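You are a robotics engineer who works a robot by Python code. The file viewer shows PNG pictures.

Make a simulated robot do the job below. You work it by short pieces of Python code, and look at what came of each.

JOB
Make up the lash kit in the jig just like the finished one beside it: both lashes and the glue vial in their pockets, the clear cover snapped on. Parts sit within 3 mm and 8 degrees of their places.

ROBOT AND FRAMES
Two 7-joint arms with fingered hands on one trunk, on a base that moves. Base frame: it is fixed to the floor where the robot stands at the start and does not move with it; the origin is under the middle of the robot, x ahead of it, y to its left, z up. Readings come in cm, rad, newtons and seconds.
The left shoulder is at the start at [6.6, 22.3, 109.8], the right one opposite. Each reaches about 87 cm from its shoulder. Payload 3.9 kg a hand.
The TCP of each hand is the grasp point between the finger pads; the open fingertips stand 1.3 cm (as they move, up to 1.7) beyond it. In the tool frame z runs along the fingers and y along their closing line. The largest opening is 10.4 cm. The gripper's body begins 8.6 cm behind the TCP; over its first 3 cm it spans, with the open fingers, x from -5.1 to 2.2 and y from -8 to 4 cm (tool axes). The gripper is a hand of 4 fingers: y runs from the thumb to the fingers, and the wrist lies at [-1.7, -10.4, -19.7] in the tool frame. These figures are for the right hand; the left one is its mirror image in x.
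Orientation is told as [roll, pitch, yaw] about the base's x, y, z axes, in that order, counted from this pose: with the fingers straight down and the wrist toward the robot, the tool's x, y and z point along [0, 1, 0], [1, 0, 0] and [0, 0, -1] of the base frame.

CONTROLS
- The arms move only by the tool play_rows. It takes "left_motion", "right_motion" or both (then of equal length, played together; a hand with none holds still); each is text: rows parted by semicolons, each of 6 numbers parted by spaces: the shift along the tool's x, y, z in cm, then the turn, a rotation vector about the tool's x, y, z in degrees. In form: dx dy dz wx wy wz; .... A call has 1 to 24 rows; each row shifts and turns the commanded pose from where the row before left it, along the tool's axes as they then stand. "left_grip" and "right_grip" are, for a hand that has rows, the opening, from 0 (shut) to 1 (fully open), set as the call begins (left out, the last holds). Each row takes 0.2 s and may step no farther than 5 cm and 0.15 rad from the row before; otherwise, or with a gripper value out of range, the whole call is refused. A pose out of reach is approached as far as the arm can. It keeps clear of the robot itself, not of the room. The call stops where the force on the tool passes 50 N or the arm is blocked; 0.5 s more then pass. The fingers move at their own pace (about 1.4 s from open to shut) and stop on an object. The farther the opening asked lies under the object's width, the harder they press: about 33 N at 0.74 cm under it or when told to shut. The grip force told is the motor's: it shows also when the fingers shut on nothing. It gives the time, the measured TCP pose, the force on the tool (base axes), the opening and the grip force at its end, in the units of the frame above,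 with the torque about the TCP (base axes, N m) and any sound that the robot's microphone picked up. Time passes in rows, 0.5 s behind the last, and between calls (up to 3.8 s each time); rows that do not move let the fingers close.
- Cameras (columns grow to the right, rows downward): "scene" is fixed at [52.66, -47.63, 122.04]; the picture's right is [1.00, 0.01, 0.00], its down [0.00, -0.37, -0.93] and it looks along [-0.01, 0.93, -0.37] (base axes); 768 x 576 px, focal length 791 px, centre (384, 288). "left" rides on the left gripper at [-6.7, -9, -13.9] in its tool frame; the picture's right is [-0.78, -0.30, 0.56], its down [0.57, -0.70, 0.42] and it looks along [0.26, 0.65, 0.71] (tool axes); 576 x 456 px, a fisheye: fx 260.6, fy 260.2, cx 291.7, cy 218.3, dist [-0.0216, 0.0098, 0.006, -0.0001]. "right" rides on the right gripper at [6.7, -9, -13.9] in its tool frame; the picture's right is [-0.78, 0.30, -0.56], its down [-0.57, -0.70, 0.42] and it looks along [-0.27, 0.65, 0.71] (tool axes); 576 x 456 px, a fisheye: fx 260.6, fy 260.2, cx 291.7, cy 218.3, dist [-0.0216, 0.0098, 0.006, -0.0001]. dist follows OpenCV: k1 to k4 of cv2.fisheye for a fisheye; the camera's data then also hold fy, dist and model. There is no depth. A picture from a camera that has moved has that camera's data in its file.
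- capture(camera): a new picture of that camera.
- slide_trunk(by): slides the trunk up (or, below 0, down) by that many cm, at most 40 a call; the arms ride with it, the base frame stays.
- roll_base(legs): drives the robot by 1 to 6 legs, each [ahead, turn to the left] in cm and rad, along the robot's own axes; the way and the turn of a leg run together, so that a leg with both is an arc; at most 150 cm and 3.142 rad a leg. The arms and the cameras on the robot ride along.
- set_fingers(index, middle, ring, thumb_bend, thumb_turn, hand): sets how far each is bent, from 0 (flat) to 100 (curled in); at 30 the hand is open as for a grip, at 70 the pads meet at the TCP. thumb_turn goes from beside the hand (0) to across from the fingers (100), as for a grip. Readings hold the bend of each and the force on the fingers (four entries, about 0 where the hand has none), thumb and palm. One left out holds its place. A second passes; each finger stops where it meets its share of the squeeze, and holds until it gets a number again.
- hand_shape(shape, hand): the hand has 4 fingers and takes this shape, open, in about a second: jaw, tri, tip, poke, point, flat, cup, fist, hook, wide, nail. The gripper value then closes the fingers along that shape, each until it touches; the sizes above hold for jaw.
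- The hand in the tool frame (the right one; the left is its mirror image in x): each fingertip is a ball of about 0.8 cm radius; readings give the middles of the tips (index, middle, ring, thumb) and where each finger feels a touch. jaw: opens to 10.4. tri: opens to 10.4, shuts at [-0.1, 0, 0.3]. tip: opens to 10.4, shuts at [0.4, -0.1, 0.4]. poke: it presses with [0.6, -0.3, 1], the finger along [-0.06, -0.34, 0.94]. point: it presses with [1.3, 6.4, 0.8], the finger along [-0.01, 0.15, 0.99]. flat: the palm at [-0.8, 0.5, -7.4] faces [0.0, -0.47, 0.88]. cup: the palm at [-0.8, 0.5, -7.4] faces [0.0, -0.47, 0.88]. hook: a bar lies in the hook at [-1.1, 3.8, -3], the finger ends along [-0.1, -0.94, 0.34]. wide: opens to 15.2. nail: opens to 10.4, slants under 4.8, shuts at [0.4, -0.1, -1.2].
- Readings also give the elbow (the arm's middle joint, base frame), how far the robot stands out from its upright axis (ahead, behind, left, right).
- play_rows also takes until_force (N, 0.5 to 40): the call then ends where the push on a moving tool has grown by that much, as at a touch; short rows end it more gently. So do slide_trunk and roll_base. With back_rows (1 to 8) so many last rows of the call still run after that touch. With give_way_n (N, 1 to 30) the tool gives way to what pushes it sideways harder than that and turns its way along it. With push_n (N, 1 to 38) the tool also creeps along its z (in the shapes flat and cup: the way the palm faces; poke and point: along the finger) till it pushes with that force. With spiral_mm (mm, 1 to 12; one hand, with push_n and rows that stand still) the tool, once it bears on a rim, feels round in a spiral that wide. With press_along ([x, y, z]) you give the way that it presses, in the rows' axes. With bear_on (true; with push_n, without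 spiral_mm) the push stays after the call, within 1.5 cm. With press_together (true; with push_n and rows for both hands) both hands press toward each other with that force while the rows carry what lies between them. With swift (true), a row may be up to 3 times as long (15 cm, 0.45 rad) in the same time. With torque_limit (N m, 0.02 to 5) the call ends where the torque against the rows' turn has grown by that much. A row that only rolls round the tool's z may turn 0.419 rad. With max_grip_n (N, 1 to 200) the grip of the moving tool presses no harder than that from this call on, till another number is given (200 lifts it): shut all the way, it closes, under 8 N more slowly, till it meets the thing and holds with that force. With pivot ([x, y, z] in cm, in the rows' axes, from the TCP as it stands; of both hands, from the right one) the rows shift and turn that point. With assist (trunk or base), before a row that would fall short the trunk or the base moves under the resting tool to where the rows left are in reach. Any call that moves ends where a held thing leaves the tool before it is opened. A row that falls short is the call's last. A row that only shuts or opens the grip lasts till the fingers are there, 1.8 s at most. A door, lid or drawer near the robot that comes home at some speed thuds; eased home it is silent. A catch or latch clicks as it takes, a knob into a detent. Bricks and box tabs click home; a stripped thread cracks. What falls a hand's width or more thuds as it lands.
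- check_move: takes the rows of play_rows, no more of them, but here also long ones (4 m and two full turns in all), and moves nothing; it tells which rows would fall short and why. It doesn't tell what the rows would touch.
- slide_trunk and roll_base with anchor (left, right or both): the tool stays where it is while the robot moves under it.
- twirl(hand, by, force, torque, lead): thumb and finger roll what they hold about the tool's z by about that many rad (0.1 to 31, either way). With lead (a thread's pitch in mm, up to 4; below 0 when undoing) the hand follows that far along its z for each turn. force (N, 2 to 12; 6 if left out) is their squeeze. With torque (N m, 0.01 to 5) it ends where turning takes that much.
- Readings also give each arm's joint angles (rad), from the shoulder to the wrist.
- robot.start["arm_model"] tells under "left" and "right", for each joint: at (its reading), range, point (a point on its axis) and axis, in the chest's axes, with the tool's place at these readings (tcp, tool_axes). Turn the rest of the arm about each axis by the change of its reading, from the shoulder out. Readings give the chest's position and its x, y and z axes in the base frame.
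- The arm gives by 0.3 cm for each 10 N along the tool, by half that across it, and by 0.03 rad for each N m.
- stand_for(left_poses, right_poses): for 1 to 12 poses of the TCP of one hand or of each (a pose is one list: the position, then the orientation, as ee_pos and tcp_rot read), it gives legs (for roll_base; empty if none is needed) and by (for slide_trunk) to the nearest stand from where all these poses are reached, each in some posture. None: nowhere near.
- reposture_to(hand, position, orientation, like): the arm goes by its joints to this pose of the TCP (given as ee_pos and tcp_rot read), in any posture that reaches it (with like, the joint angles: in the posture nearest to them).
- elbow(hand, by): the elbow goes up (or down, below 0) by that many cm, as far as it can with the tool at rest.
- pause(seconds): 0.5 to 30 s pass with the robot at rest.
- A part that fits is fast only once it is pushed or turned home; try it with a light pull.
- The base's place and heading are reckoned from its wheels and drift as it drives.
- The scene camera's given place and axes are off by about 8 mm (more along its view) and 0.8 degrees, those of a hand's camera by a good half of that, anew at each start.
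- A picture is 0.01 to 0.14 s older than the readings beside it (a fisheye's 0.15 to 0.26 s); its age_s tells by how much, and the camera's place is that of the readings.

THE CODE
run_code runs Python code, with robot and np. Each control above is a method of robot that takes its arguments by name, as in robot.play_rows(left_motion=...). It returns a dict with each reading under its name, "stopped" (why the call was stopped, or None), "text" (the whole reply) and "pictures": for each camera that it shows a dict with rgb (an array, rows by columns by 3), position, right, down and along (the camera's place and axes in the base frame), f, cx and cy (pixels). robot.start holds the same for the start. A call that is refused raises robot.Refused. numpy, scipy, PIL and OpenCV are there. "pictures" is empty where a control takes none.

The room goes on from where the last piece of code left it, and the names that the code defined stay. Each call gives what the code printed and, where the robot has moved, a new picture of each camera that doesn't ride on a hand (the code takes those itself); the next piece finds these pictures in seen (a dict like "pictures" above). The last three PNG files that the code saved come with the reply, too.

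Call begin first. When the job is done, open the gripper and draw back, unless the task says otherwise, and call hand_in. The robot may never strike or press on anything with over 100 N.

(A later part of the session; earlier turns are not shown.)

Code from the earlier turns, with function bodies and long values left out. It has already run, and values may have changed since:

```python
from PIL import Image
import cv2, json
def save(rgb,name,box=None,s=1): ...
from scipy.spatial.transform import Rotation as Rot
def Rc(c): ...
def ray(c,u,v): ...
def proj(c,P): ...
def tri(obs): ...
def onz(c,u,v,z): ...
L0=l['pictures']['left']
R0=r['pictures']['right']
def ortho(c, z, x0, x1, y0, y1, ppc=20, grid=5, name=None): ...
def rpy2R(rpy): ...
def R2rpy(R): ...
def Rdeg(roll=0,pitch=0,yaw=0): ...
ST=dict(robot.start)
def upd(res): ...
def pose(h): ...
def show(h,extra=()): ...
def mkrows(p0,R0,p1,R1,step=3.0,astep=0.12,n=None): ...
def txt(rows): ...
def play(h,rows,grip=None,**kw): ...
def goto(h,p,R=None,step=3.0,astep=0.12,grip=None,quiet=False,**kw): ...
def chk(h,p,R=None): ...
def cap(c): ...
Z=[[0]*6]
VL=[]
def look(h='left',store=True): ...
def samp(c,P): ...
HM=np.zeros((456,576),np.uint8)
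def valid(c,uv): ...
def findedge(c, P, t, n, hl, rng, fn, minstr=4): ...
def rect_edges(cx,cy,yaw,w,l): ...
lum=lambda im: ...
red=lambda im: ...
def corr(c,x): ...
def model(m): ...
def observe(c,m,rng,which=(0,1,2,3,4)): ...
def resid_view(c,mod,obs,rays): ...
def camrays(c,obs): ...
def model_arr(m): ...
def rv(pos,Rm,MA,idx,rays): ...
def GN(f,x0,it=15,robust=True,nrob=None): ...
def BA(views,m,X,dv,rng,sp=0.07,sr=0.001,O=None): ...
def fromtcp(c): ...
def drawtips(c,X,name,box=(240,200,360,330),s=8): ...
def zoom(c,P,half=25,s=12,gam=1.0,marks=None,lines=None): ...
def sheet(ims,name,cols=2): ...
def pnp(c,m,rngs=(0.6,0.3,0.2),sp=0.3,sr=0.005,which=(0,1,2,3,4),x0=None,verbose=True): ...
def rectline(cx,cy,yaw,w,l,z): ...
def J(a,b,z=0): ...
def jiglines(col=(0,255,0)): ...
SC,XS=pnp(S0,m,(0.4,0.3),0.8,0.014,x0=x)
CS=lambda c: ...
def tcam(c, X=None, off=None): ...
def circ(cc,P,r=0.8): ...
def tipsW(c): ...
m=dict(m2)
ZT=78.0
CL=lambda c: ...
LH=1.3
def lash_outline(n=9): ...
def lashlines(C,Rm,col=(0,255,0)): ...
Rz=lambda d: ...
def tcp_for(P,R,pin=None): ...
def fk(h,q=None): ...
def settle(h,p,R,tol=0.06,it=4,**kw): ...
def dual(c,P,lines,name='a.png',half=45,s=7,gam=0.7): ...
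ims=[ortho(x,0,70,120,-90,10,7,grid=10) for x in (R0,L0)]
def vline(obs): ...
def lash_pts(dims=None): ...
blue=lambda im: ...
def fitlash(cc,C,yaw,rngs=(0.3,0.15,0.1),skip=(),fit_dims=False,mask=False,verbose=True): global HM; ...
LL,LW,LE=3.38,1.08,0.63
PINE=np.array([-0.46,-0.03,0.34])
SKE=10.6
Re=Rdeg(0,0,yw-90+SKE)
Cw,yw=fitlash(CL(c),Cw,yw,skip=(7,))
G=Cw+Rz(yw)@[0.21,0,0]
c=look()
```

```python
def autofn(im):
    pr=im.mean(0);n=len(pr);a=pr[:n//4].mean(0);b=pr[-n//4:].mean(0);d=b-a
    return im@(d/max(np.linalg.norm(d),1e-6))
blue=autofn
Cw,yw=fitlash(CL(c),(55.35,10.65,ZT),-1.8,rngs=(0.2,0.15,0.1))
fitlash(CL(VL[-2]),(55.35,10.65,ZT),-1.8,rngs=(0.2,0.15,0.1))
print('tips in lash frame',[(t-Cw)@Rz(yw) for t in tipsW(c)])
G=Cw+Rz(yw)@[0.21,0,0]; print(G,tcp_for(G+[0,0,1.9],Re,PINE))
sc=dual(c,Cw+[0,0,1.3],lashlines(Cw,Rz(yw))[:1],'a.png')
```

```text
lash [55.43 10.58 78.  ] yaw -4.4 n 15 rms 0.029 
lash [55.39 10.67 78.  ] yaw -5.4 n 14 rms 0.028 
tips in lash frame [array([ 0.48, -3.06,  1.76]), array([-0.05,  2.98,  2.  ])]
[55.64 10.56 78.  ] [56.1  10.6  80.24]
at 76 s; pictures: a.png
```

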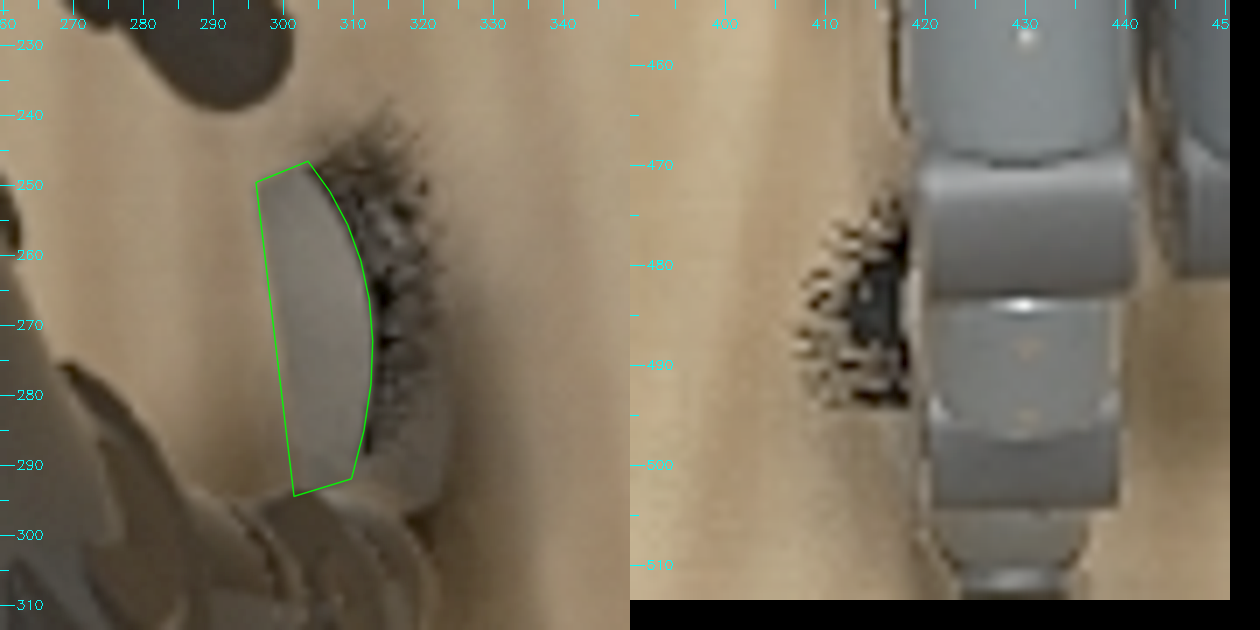

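```python
chroma=lambda im:-600*im[...,2]/(im.sum(-1)+1)
def fitlash(cc,C,yaw,rngs=(0.25,0.15,0.1),skip=(),fit_dims=False,verbose=True,fb=None,Rt=None):
    global HM
    C=np.array(C,float);H0=HM;HM=np.zeros_like(H0);dims=[LL,LW,LE];fb=fb or chroma
    for rng in rngs:
        R_=Rz(yaw);ob=[]
        for i,(p,t,n,hl,k) in enumerate(lash_pts(dims)):
            if i in skip: continue
            P=C+R_@[p[0],p[1],LH];t3=R_@[t[0],t[1],0];n3=R_@[n[0],n[1],0]
            r_=findedge(cc,P,t3,n3,hl,rng,(lambda im:-im.mean(-1)) if k=='f' else fb,2.5)
            if r_: ob.append((i,P+n3*r_[0]))
        def f(x):
            R_=Rz(x[2]);d=list(x[3:6]) if fit_dims else dims;LP=lash_pts(d);r=[]
            for i,Q in ob:
                p,t,n,hl,k=LP[i];q=R_.T@(Q-[x[0],x[1],0]);r.append(((q[:2]-p)@np.array(n)+(0.03+0.03*(p[1]/1.2)**2 if k=='f' and not fit_dims else 0))/0.02)
            return np.r_[r,(x[:2]-C[:2])/1,(x[2]-yaw)/20]
        x,r,_=GN(f,[C[0],C[1],yaw]+(dims if fit_dims else []),nrob=len(ob))
        C[:2]=x[:2];yaw=x[2]
        if fit_dims: dims=list(x[3:6])
    HM=H0
    if verbose: print('lash',C,'yaw %.1f'%yaw,'n',len(ob),'rms %.3f'%(r[:len(ob)].std()*0.02),np.array(dims) if fit_dims else '')
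    return C,yaw
for i in (-4,-3,-2,-1): Cw,yw=fitlash(CL(VL[i]),(55.35,10.65,ZT),-1.8)
T=tipsW(c); print(T, proj(sc,np.array(T)), proj(sc,T[0]+[0,-0.5,-0.9]))
E=Cw+Rz(yw)@[0.23,-1.69,0.65]; print(E,proj(sc,E))
sheet([zoom(sc,T[0],30,12,0.7,lines=lashlines(Cw,Rz(yw))+[(circ(sc,T[0]),(0,255,255))]),zoom(CL(c),Cw+[0,0,1.3],45,8,0.7,lines=lashlines(Cw,Rz(yw))+[(circ(CL(c),t),(0,255,255)) for t in T])],'a.png')
```

```text
lash [55.37 10.67 78.  ] yaw -1.8 n 15 rms 0.013 
lash [55.36 10.63 78.  ] yaw -1.6 n 16 rms 0.015 
lash [55.38 10.79 78.  ] yaw -7.3 n 14 rms 0.026 
lash [55.4  10.69 78.  ] yaw -4.9 n 16 rms 0.032 
[array([55.68,  7.49, 79.76]), array([55.61, 13.55, 80.  ])] [[424.89 500.96]
 [422.48 458.56]] [424.7  513.21]
[55.48  8.99 78.65] [421.74 500.77]
at 76 s; pictures: a.png
```

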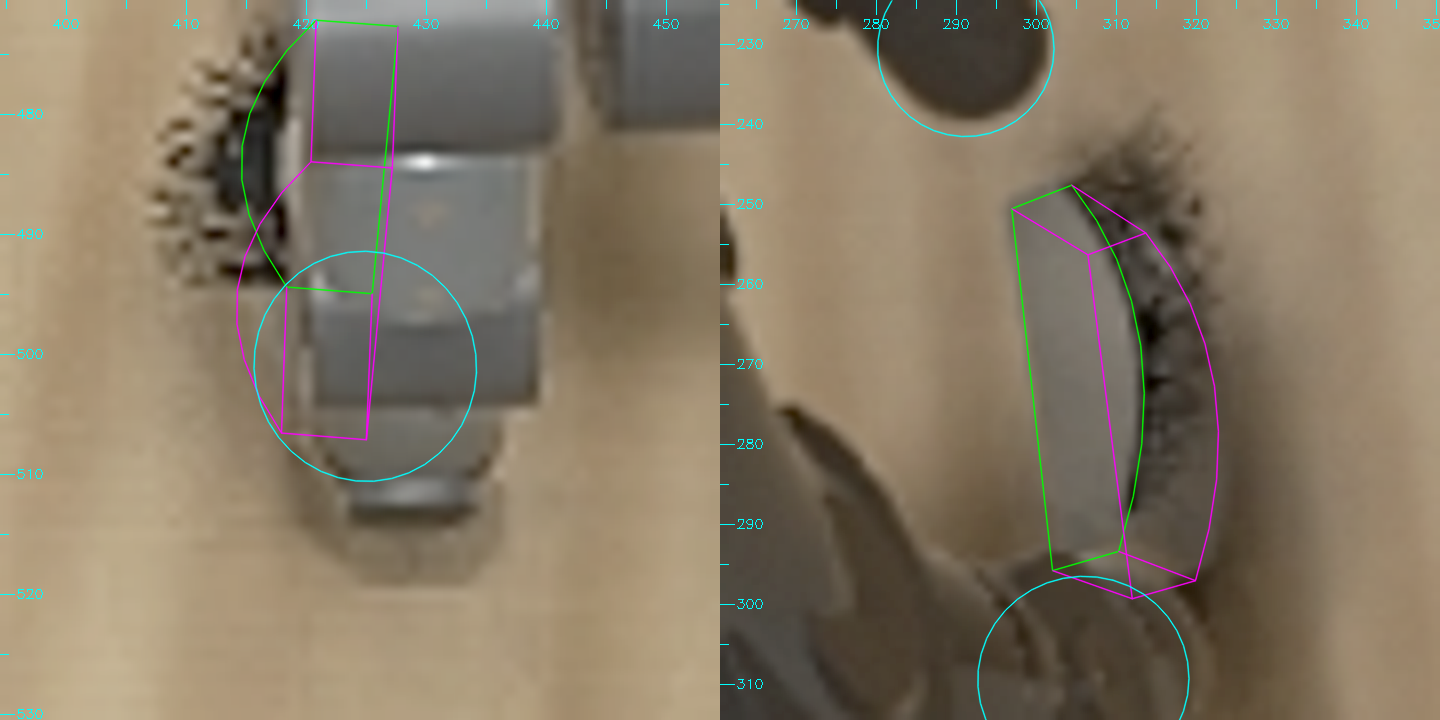

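```python
Cw,yw=np.array([55.36,10.64,ZT]),-1.7
Re=Rdeg(0,0,-81.8)
settle('left',np.array([55.94,10.62,80.0]),Re,until_force=3)
res=play('left',[[0,0,0.1,0,0,0]]*10,until_force=2.5); show('left',['fingertips','finger forces','touch'])
c=look(); show('left',['fingertips','finger forces','mean force'])
print('tips in lash frame',[(t-Cw)@Rz(yw) for t in tipsW(c)])
sc=dual(c,Cw+[0,0,1.3],lashlines(Cw,Rz(yw))[:1],'a.png')
```

```text
left t 78.8 pos [55.96, 10.73, 80.05] rot [ -0.2  -0.3 -82.2] F [0.3, -0.2, -0.1] w 4.23 gf 0.1 stop None
left t 81.5 pos [56.05, 10.71, 79.16] rot [ -0.2  -0.3 -82.2] F [-0.2, -0.3, 0.3] w 4.53 gf 0.1 stop stopped in row 10 (left hand): the force on the tool changed by as much as was asked; the commanded pose now lies on the row's line, as far along as the tool got
    fingertips [[-0.87, 2.93, 0.4], [1.07, -0.42, -4.56], [3.03, -0.73, -5.48], [0.02, -3.1, 0.26]]
    finger forces [0.0, 0.0, 0.0, 0.0, 0.4, 0.0]
    touch [None, None, None, [-0.39, -3.47, 1.32]]
left t 82.0 pos [56.06, 10.69, 79.18] rot [ -0.2  -0.2 -82.2] F [-0.2, -0.9, -0.5] w 4.35 gf 0.2 stop None
    fingertips [[-0.87, 2.93, 0.4], [1.07, -0.42, -4.56], [3.03, -0.73, -5.48], [0.02, -3.1, 0.26]]
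    finger forces [0.5, 0.1, 0.1, 0.1, 0.0, 0.1]
    mean force [0.16, -0.52, 0.56]
tips in lash frame [array([ 0.32, -2.96,  0.79]), array([0.2 , 3.13, 0.91])]
at 82 s; pictures: scene, a.png
```

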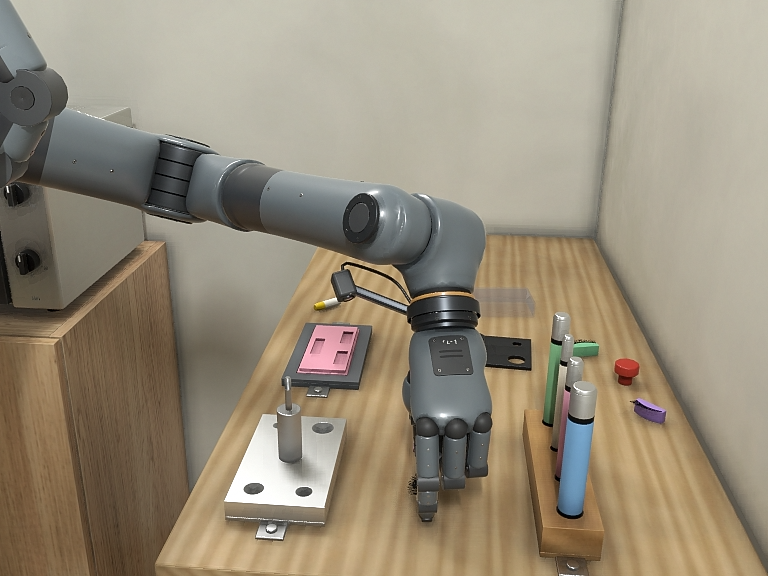

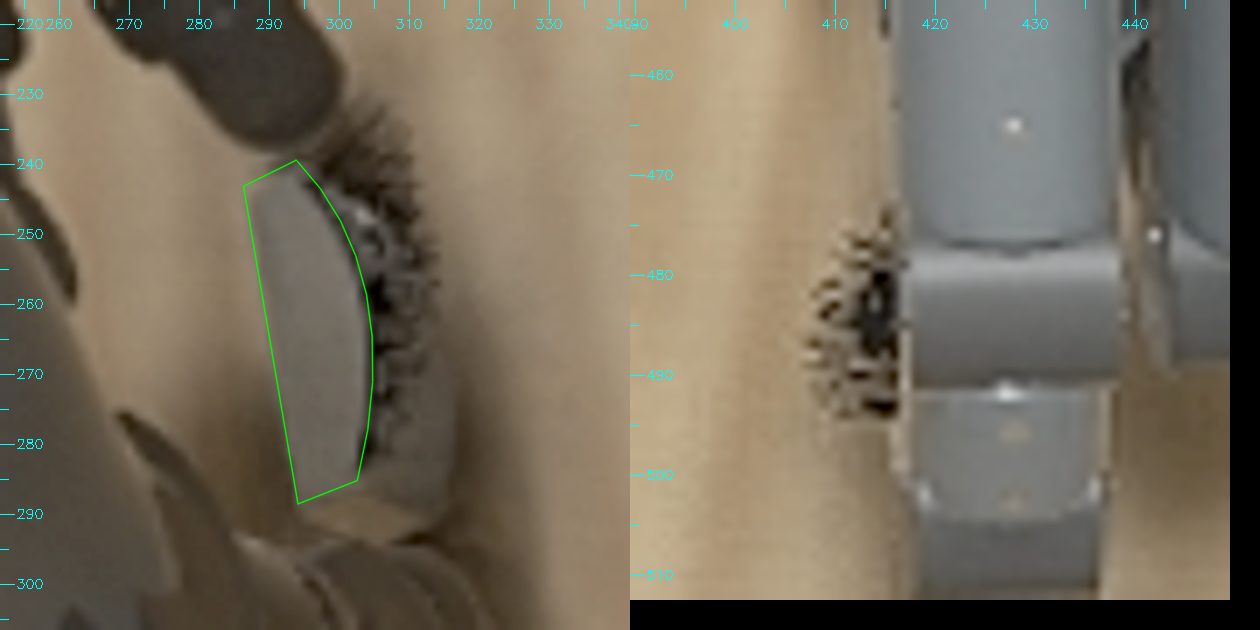

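```python
def mv(h,d,n=1,grip=None,**kw):
    p,R=pose(h); v=R.T@np.array(d,float)/n
    return play(h,[list(v)+[0,0,0]]*n,grip,**kw)
mv('left',(-0.08,-0.05,0.15)); show('left',['finger forces'])
res=play('left',Z*3,grip=0.0,max_grip_n=4); show('left',['fingertips','finger forces','touch'])
res=play('left',Z*3); c0=look(); show('left',['fingertips','finger forces','touch'])
sc=dual(c0,Cw+[0,0,1.3],lashlines(Cw,Rz(yw))[:1],'a.png')
```

```text
left t 82.4 pos [55.95, 10.74, 79.4] rot [ -0.2  -0.3 -82.2] F [-0.7, -0.4, 0.0] w 4.27 gf 0.0 stop None
    finger forces [0.0, 0.0, 0.1, 0.0, 0.1, 0.0]
left t 84.0 pos [55.96, 10.77, 79.39] rot [ -0.2  -0.2 -82.1] F [-0.5, -0.5, -0.7] w 2.84 gf 4.2 stop None
    fingertips [[-0.96, 2.06, 0.53], [1.08, -0.29, -5.26], [2.91, -0.61, -6.03], [0.02, -2.61, 0.25]]
    finger forces [3.8, 0.1, 0.1, 0.0, 3.9, 0.0]
    touch [[-0.69, 1.37, 0.49], None, None, [-0.16, -1.85, 0.33]]
left t 85.2 pos [55.96, 10.76, 79.39] rot [ -0.2  -0.2 -82.1] F [-0.2, 0.0, -0.3] w 2.85 gf 4.3 stop None
    fingertips [[-0.96, 2.06, 0.53], [1.06, -0.39, -5.35], [2.95, -0.58, -6.11], [0.02, -2.61, 0.25]]
    finger forces [3.9, 0.0, 0.0, 0.1, 3.8, 0.0]
    touch [[-0.68, 1.41, 0.48], None, None, [-0.1, -1.87, 0.32]]
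at 85 s; pictures: scene, a.png
```

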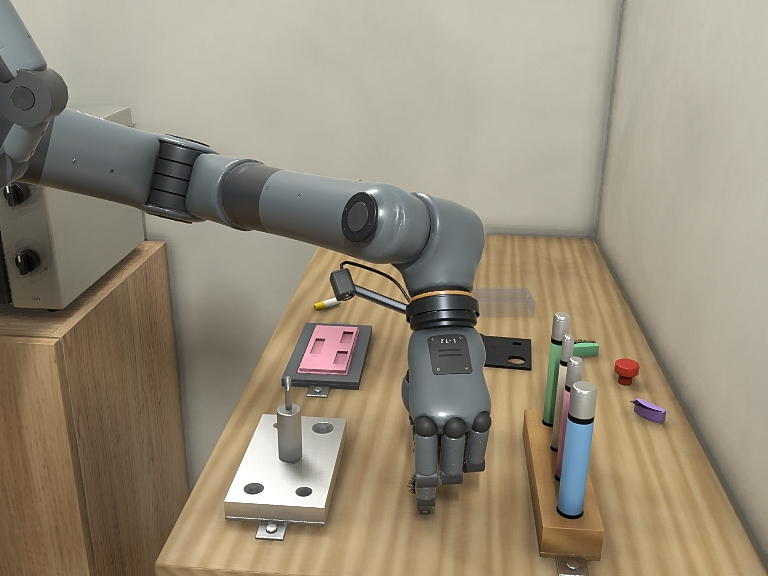

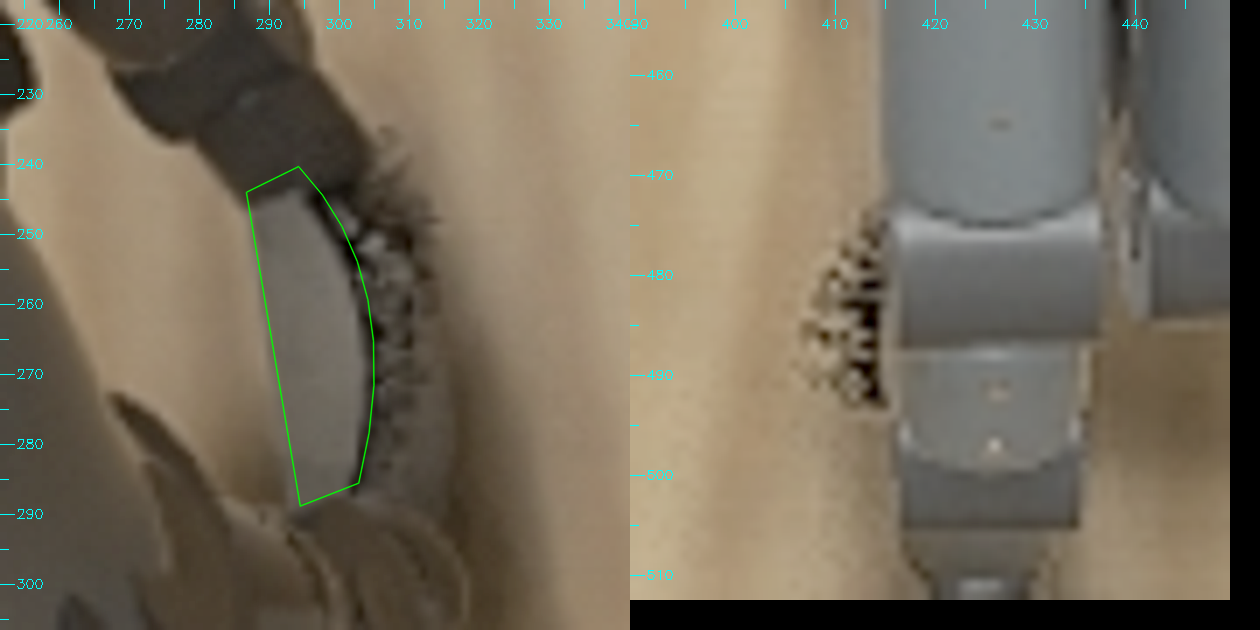

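```python
Ch,yh=fitlash(CL(c0),Cw+[0,0.2,0],yw,skip=(7,))
mv('left',(0,0,4),5); c1=look(); show('left',['fingertips','finger forces','touch'])
def incam(cc,C,Rm): return (C-cc['position'])@Rc(cc),Rc(cc).T@Rm
def outcam(cc,h): return cc['position']+Rc(cc)@h[0],Rc(cc)@h[1]
HELD=incam(CL(c0),Ch,Rz(yh))
C1,R1=outcam(CL(c1),HELD)
sc=CS(cap('scene'))
sheet([zoom(CL(c0),Ch+[0,0,1],40,8,0.7,lines=lashlines(Ch,Rz(yh))),zoom(CL(c1),C1+[0,0,1],40,8,0.7,lines=lashlines(C1,R1)),zoom(CL(c1),C1+[0,0,1],40,8,0.6),zoom(sc,C1+[0,0,1],32,10,0.7)],'a.png')
```

```text
lash [55.46 10.84 78.  ] yaw -3.9 n 13 rms 0.047 
left t 87.2 pos [55.85, 10.65, 83.4] rot [ -0.2  -0.2 -82.1] F [0.6, 0.0, -0.2] w 2.84 gf 3.6 stop None
    fingertips [[-0.96, 2.06, 0.53], [1.06, -0.39, -5.35], [2.95, -0.58, -6.11], [0.02, -2.61, 0.25]]
    finger forces [3.8, 0.1, 0.0, 0.0, 3.8, 0.0]
    touch [[-0.71, 1.42, 0.47], None, None, [-0.1, -1.93, 0.33]]
at 87 s; pictures: scene, a.png
```

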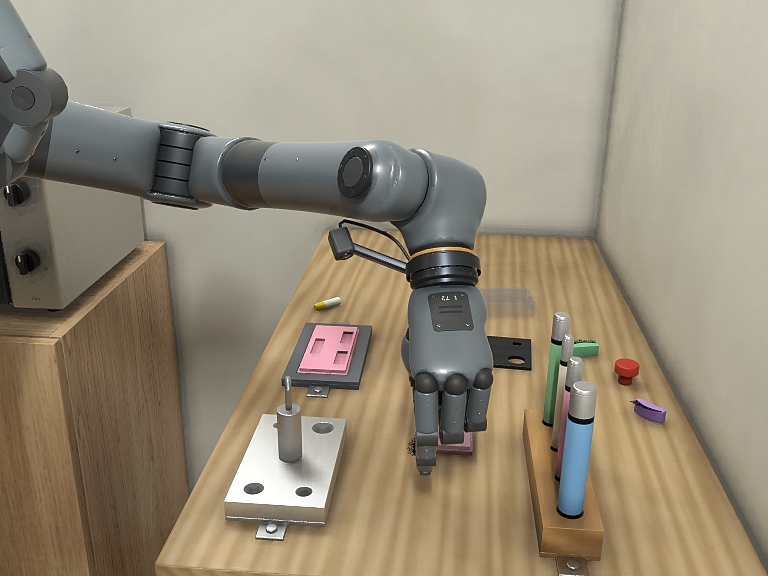

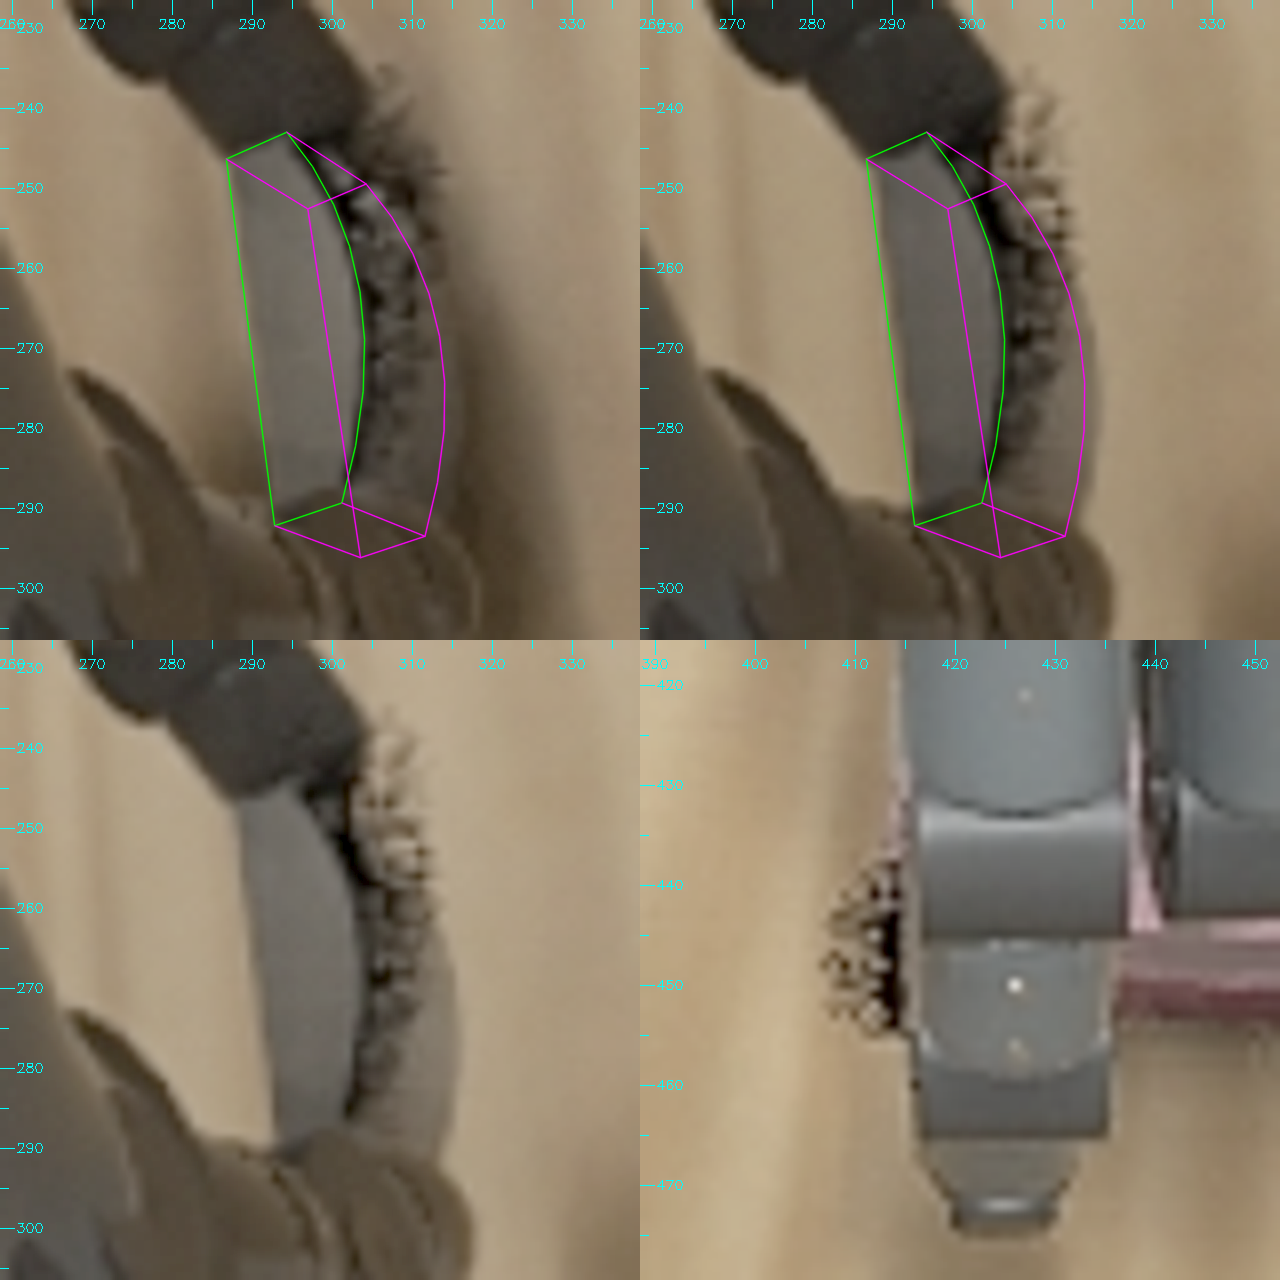

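```python
LL,LW,LE=3.38,1.15,0.69
Ch=Ch+Rz(yh)@[-0.08,0,0]
HELD=incam(CL(c0),Ch,Rz(yh))
def intool(C,Rm,c): return (C-c['tp'])@c['tR'],c['tR'].T@Rm
HT=intool(Ch,Rz(yh),c0); print(HT[0])
JY=np.degrees(m['jyaw'])
def tcp_to_put(C,Rm,HT):
    R=Rm@HT[1].T; return np.array(C)-R@HT[0],R
PW=J(m['lx'],m['ly2'],m['ztop']);PP=J(m['lx'],m['ly1'],m['ztop']);PV=J(m['vx'],m['vy'],m['ztop']);print(PW,PP,PV,JY)
mv('left',(0,0,4),3)
p,R=tcp_to_put(PW+[0,0,6],Rz(JY),HT); goto('left',p,R,step=2); show('left',['finger forces','elbow'])
p,R=tcp_to_put(PW+[0,0,1.0],Rz(JY),HT); settle('left',p,R,tol=0.1)
c=look(); show('left',['finger forces','touch'])
HM0=HM.copy()
HMh=HM.copy(); cv2.fillPoly(HMh,[np.array([(275,225),(320,225),(324,318),(275,318)],np.int32)],1); HM=HMh
cc,x=pnp(CL(c),m,(0.4,0.25,0.15),0.15,0.003)
C1,R1=outcam(cc,HELD); print('lash - pocket (jig axes)',(C1-PW)@Rz(JY),np.degrees(Rot.from_matrix(Rz(JY).T@R1).as_rotvec()))
save(c['rgb'],'a.png',s=2)
sheet([zoom(cc,C1+[0,0,0.5],50,7,0.7,lines=lashlines(C1,R1)+jiglines((0,255,255))),zoom(cc,C1+[0,0,0.5],50,7,0.7)],'b.png')
```

```text
[-0.56 -0.17  1.39]
[46.38 35.42 79.4 ] [46.74 41.06 79.4 ] [43.35 38.45 79.4 ] -3.685001430198787
left t 91.3 pos [46.86, 35.46, 86.48] rot [  0.2  -0.4 -82. ] F [0.8, -0.2, 0.8] w 2.84 gf 4.5 stop None
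left t 91.3 pos [46.86, 35.46, 86.48] rot [  0.2  -0.4 -82. ] F [0.8, -0.2, 0.8] w 2.84 gf 4.5 stop None
    finger forces [3.7, 0.1, 0.0, 0.1, 3.7, 0.1]
    elbow [12.48, 50.78, 110.16]
left t 92.7 pos [46.94, 35.33, 81.78] rot [  0.    0.1 -81.7] F [-0.1, -1.0, 0.1] w 2.84 gf 4.1 stop None
left t 93.2 pos [46.92, 35.32, 81.8] rot [  0.    0.1 -81.7] F [-0.6, 0.1, -0.6] w 2.84 gf 3.8 stop None
    finger forces [3.8, 0.0, 0.1, 0.0, 3.9, 0.0]
    touch [[-0.64, 1.4, 0.36], None, None, [-0.08, -1.88, 0.29]]
pnp n 54 med px 0.10 x [-0.11 -0.02  0.01] [ 0.18  0.09 -0.24]
lash - pocket (jig axes) [-0.01 -0.1   1.07] [0.1  0.12 0.22]
at 93 s; pictures: scene, a.png, b.png
```

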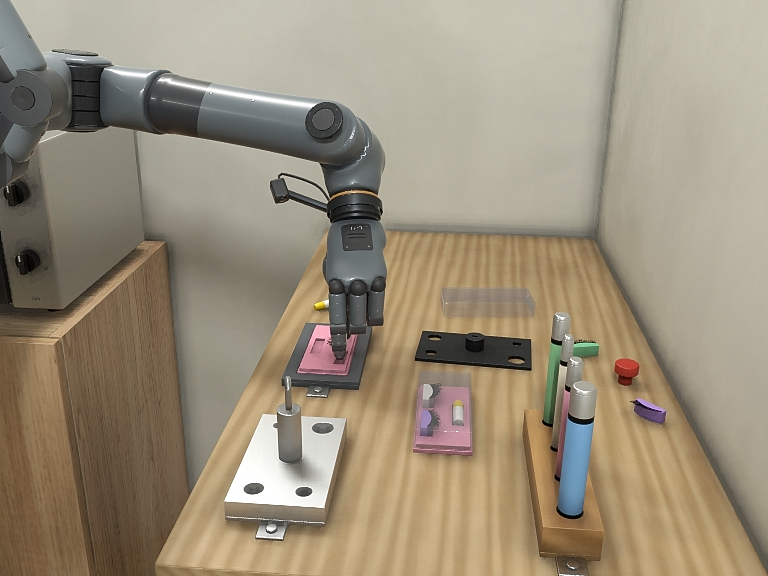

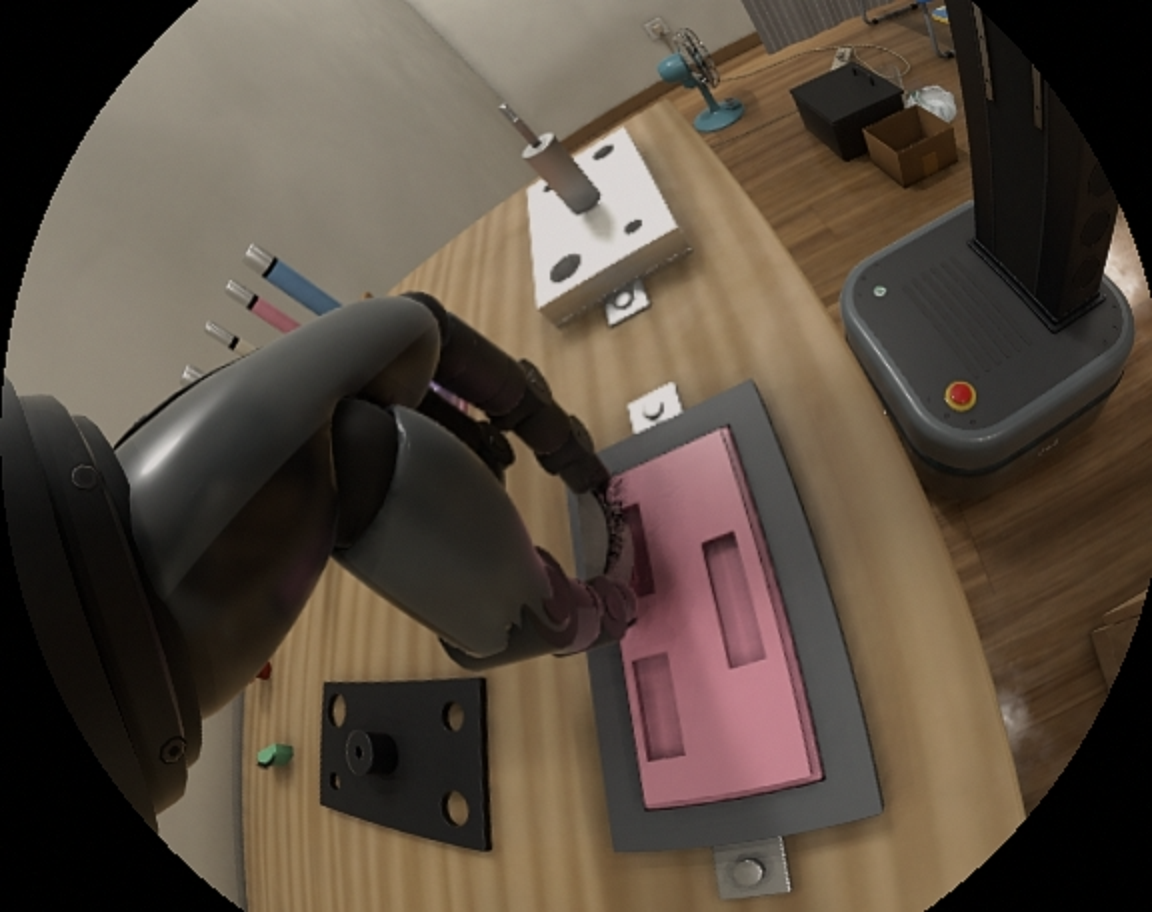

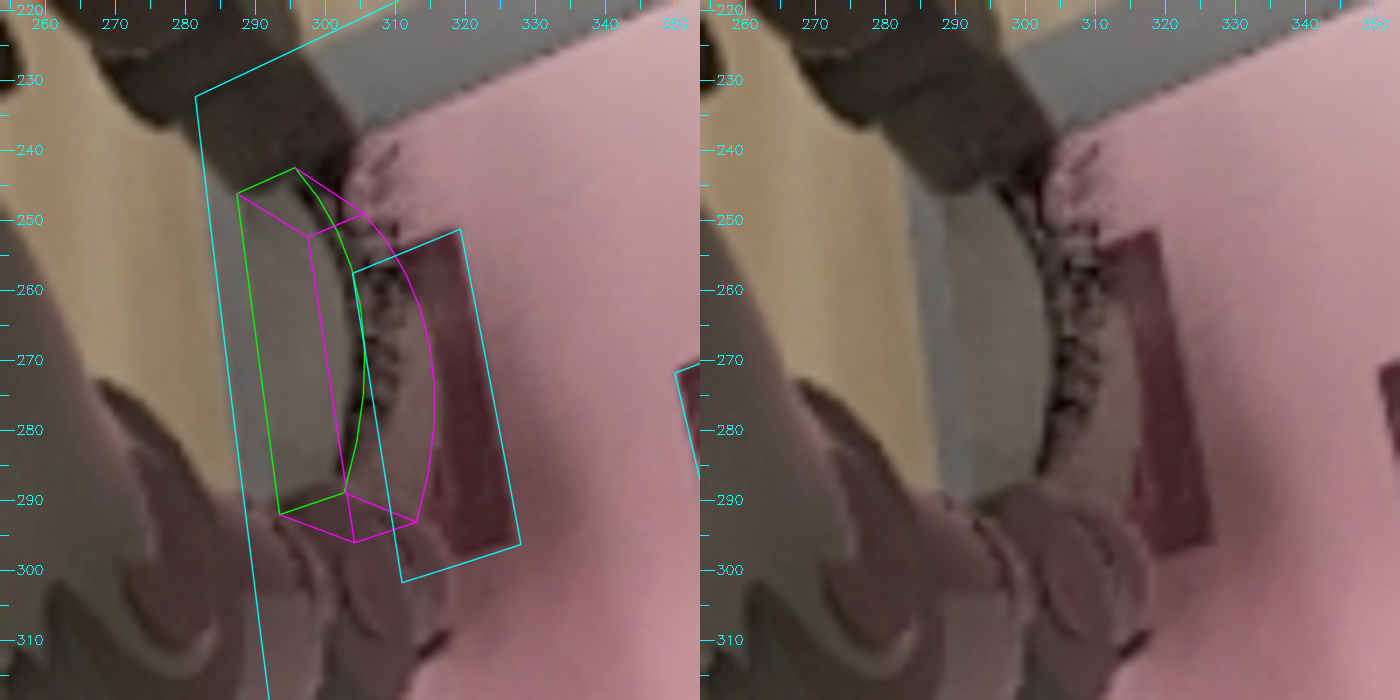

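```python
def check(P,name='b.png',lines=lashlines,yaw=None,draw=True):
    c=look(); cc,x=pnp(CL(c),m,(0.35,0.2,0.15),0.12,0.003,verbose=False)
    C1,R1=outcam(cc,HELD); e=(C1-P)@Rz(JY); ea=np.degrees(Rot.from_matrix(Rz(JY if yaw is None else yaw).T@R1).as_rotvec())
    print('part - pocket (jig axes)',e,'ang',ea,'| tcp',c['tp'],'pnp',x[:3],'ff',ST['left_finger forces'],'mF',ST.get('left_mean force'))
    if draw: sheet([zoom(cc,C1+[0,0,0.5],45,8,0.7,lines=lines(C1,R1)+jiglines((0,255,255))[:3]),zoom(cc,C1+[0,0,0.5],45,8,0.7)],name)
    return c,cc,e,ea
mv('left',Rz(JY)@[0.0,0.1,-0.6],3,until_force=3)
c,cc,e,ea=check(PW)
mv('left',Rz(JY)@[-e[0],-e[1],0.2-e[2]],2,until_force=3)
c,cc,e,ea=check(PW)
```

```text
part - pocket (jig axes) [-0.01 -0.01  0.48] ang [0.12 0.11 0.23] | tcp [46.95 35.38 81.27] pnp [-0.04  0.01  0.03] ff [3.8, 0.0, 0.1, 0.0, 3.8, 0.1] mF [0.0, -0.3, 0.55]
part - pocket (jig axes) [ 0.   -0.1   0.23] ang [0.14 0.15 0.21] | tcp [46.89 35.21 81.07] pnp [-0.07  0.13  0.04] ff [3.8, 0.0, 0.0, 0.0, 3.8, 0.1] mF [-0.27, 0.03, -0.27]
at 96 s; pictures: scene, b.png
```

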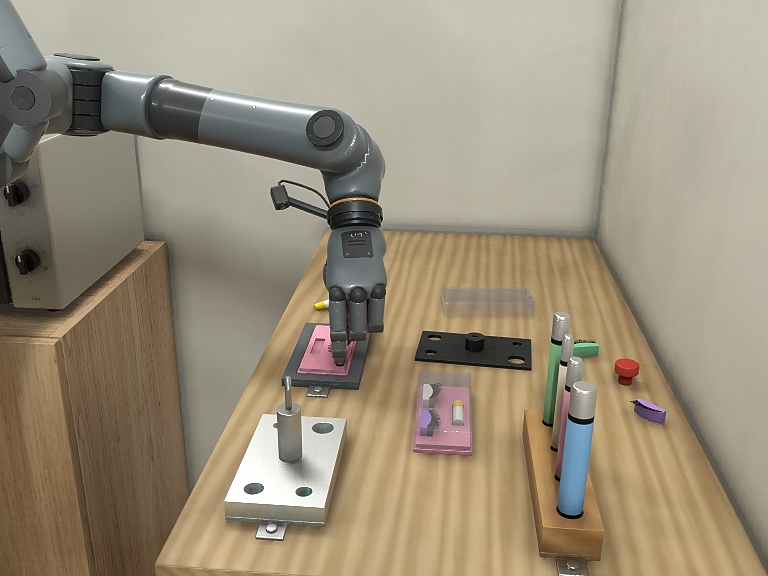

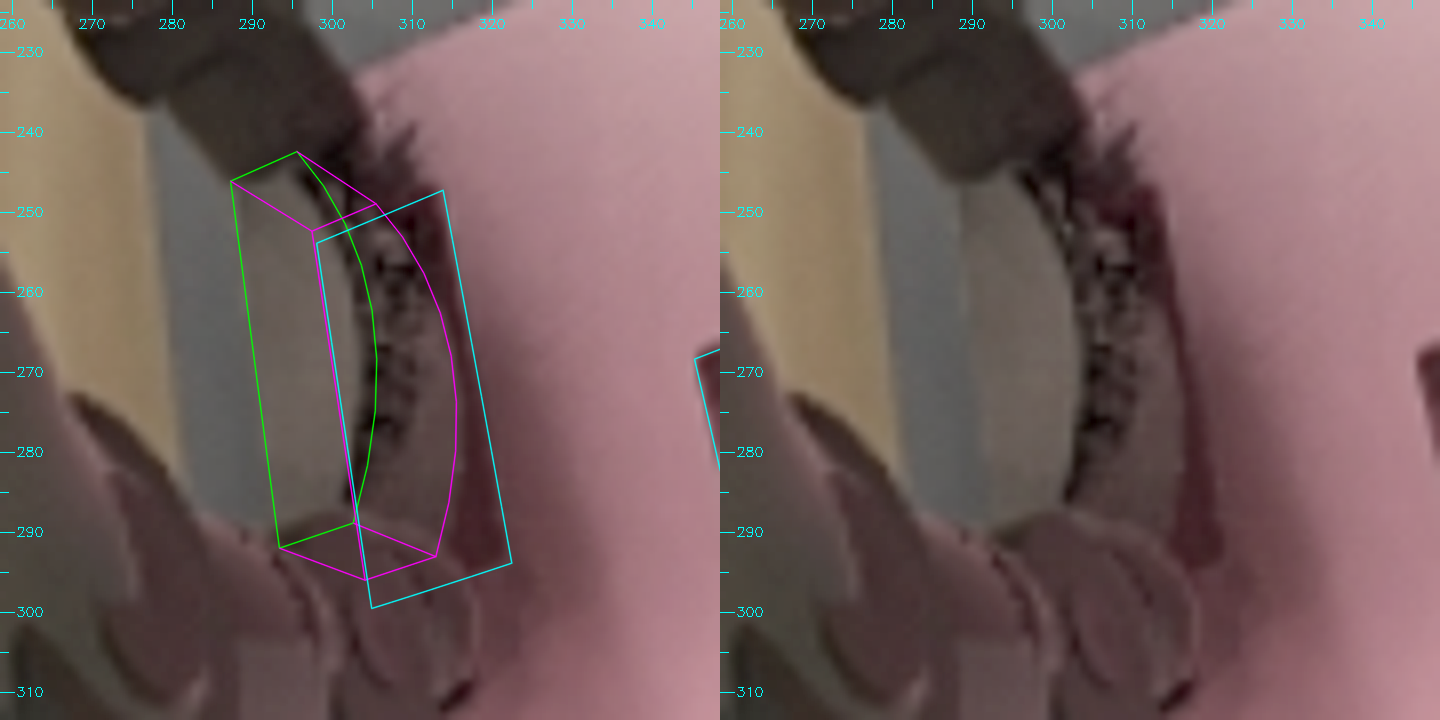

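```python
mv('left',Rz(JY)@[0.04,0.1,-0.05],1)
c,cc,e,ea=check(PW,draw=False)
res=mv('left',(0,0,-0.6),10,until_force=2.0); show('left',['finger forces','touch'])
c,cc,e,ea=check(PW); show('left',['finger forces','touch','fingertips'])
```

```text
part - pocket (jig axes) [-0.    0.01  0.21] ang [0.15 0.15 0.22] | tcp [46.88 35.29 80.98] pnp [-0.12  0.12 -0.02] ff [3.8, 0.0, 0.0, 0.0, 3.8, 0.0] mF [0.08, 0.13, -0.05]
left t 98.3 pos [47.09, 35.43, 80.94] rot [  0.    0.  -81.7] F [1.0, -0.2, 0.6] w 2.88 gf 4.0 stop stopped in row 5 (left hand): the force on the tool changed by as much as was asked; the commanded pose now lies on the row's line, as far along as the tool got
    finger forces [5.1, 0.1, 0.1, 0.0, 4.3, 0.0]
    touch [[-0.76, 1.49, 0.6], None, None, [-0.24, -1.87, 0.27]]
part - pocket (jig axes) [0.01 0.08 0.08] ang [0.16 0.02 0.19] | tcp [47.1  35.42 80.94] pnp [ 0.1  -0.01  0.01] ff [5.0, 0.1, 0.1, 0.0, 4.3, 0.1] mF [-0.19, 0.14, 0.71]
left t 98.8 pos [47.1, 35.42, 80.94] rot [  0.    0.  -81.7] F [-0.3, -0.2, -0.1] w 2.88 gf 3.9 stop None
    finger forces [5.0, 0.1, 0.1, 0.0, 4.3, 0.1]
    touch [[-0.82, 1.48, 0.59], None, None, [-0.08, -1.97, 0.29]]
    fingertips [[-0.96, 2.06, 0.53], [1.06, -0.39, -5.35], [2.95, -0.58, -6.11], [-0.05, -2.6, 0.33]]
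at 99 s; pictures: scene, b.png
```

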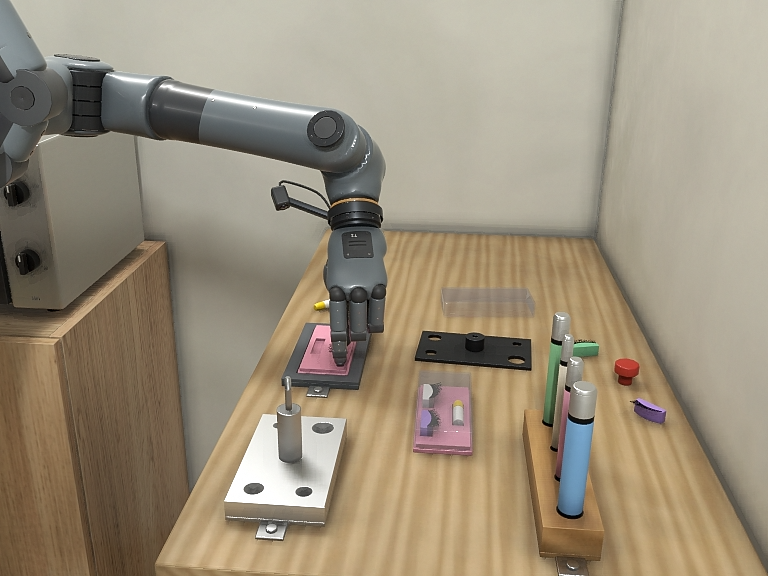

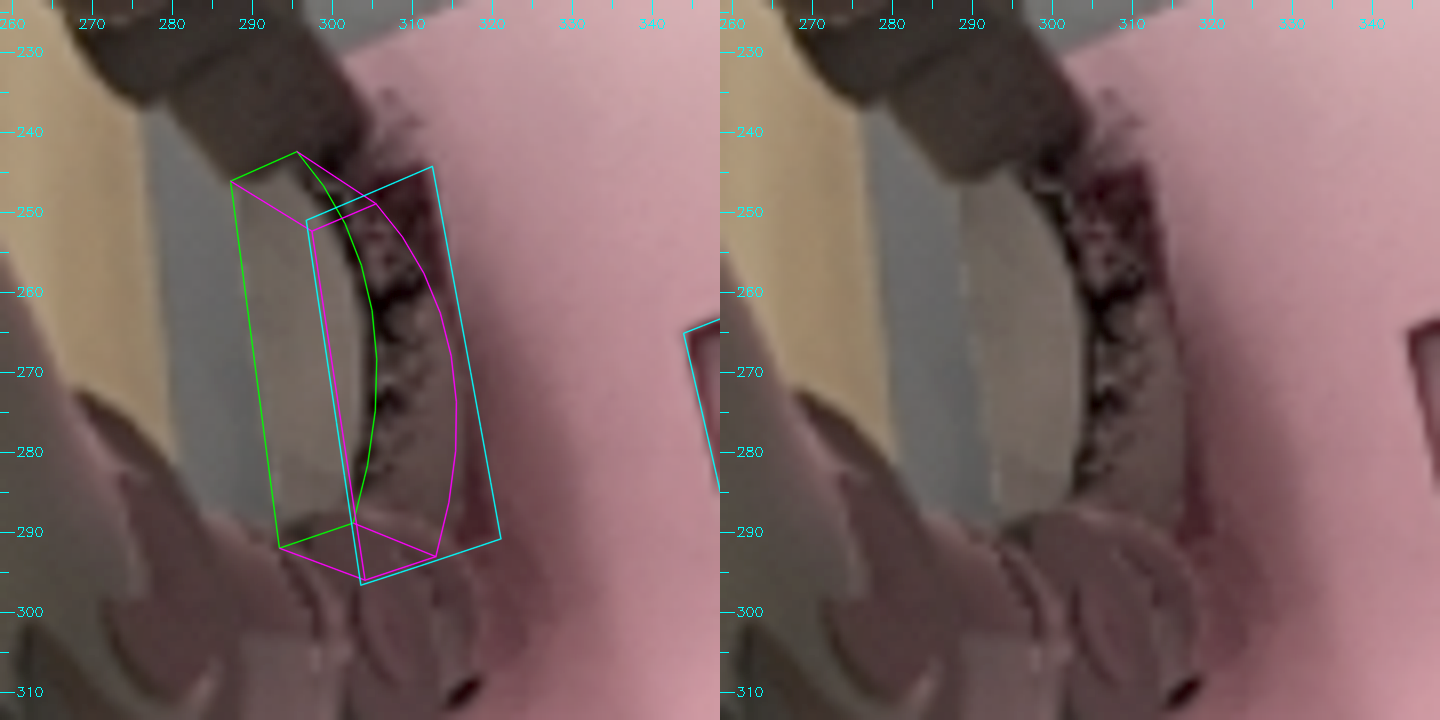

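```python
res=play('left',Z*2,grip=0.41); print([l for l in res['text'].split('\n') if 'sound' in l.lower() or 'click' in l.lower()]); show('left',['finger forces'])
c=look(); cc,x=pnp(CL(c),m,(0.35,0.2,0.15),0.12,0.003)
Cin=PW+[0,0,-0.4]
sheet([zoom(cc,PW+[0,0,0.5],45,8,0.7,lines=lashlines(Cin,Rz(JY))+jiglines((0,255,255))[:3]),zoom(cc,PW+[0,0,0.5],45,8,0.7)],'b.png')
```

```text
[]
left t 100.3 pos [47.1, 35.42, 80.91] rot [  0.    0.1 -81.7] F [-0.9, -1.0, 0.2] w 4.45 gf 0.1 stop None
    finger forces [0.0, 0.0, 0.0, 0.1, 0.0, 0.1]
pnp n 53 med px 0.13 x [ 0.11 -0.01  0.01] [ 0.06  0.08 -0.1 ]
at 101 s; pictures: scene, b.png
```

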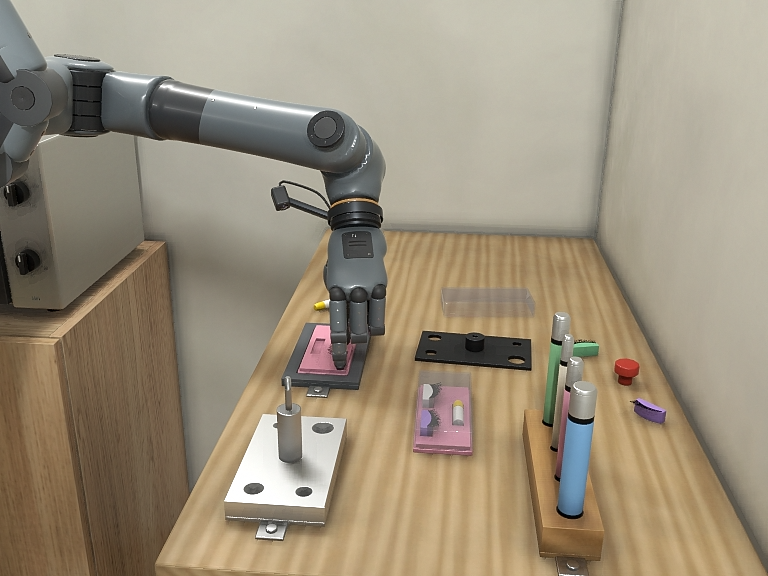

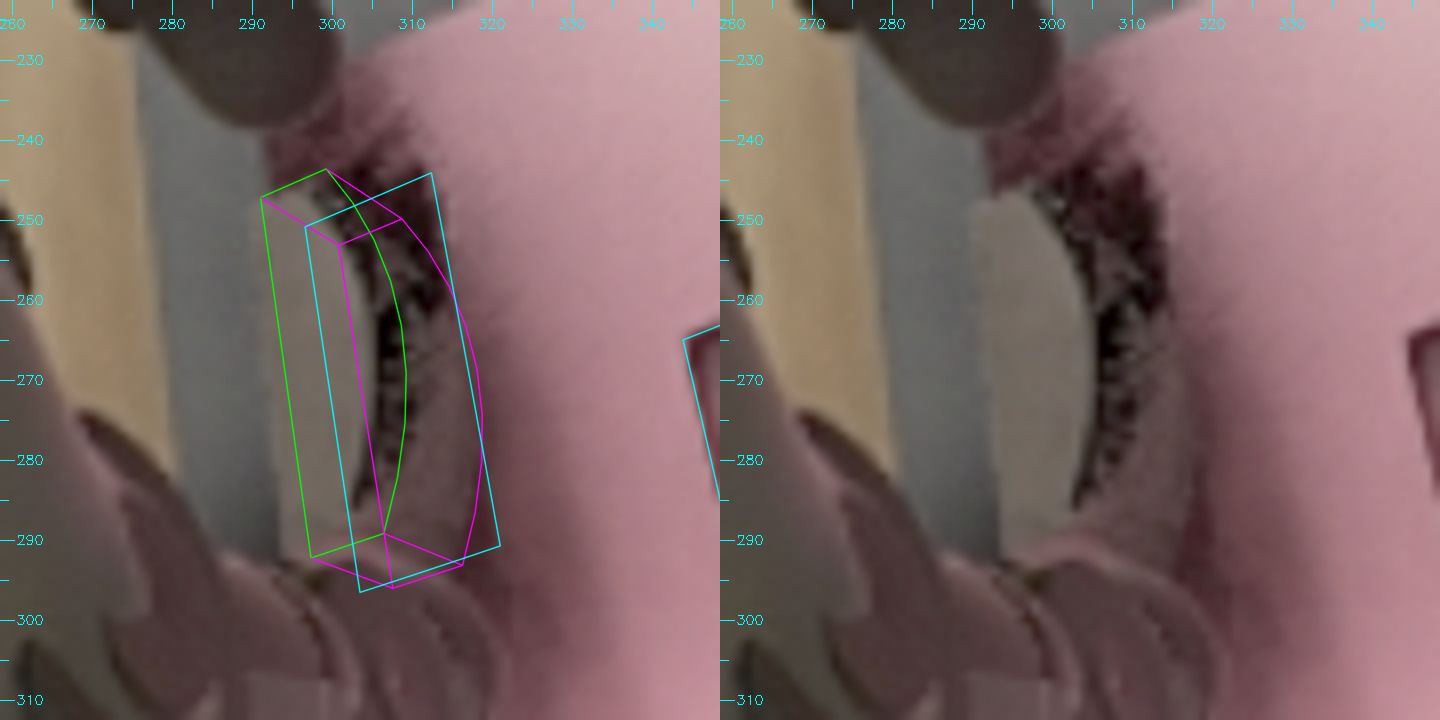

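```python
mv('left',(0,0,5),5)
def view(p,R,P,half=36,s=9,lines=None,gam=0.7):
    goto('left',p,R,quiet=True); c=look(); cc,x=pnp(CL(c),m,(0.35,0.2,0.15),0.12,0.003)
    return cc
HM=HM0
V=[]
V.append(view((51,36,85.5),Rdeg(0,0,-80),PW))
V.append(view((54,41,85),Rdeg(0,0,-20),PW))
V.append(view((48,42,85),Rdeg(0,0,20),PW))
sc=CS(cap('scene'))
L=lashlines(Cin,Rz(JY))[:1]+jiglines((0,255,255))[:3]
sheet([zoom(v,PW+[0,0,0.5],32,10,0.7,lines=L) for v in V]+[zoom(sc,PW+[0,0,0.5],20,16,0.8)],'a.png')
sheet([zoom(v,PW+[0,0,0.5],32,10,0.7) for v in V],'b.png')
```

```text
pnp n 49 med px 0.11 x [-0.12  0.    0.09] [ 0.06 -0.05  0.01]
pnp n 45 med px 0.13 x [-0.03  0.01  0.01] [ 0.13 -0.01 -0.07]
pnp n 54 med px 0.11 x [-0.02 -0.03 -0.04] [-0.03 -0.01 -0.08]
at 109 s; pictures: scene, a.png, b.png
```

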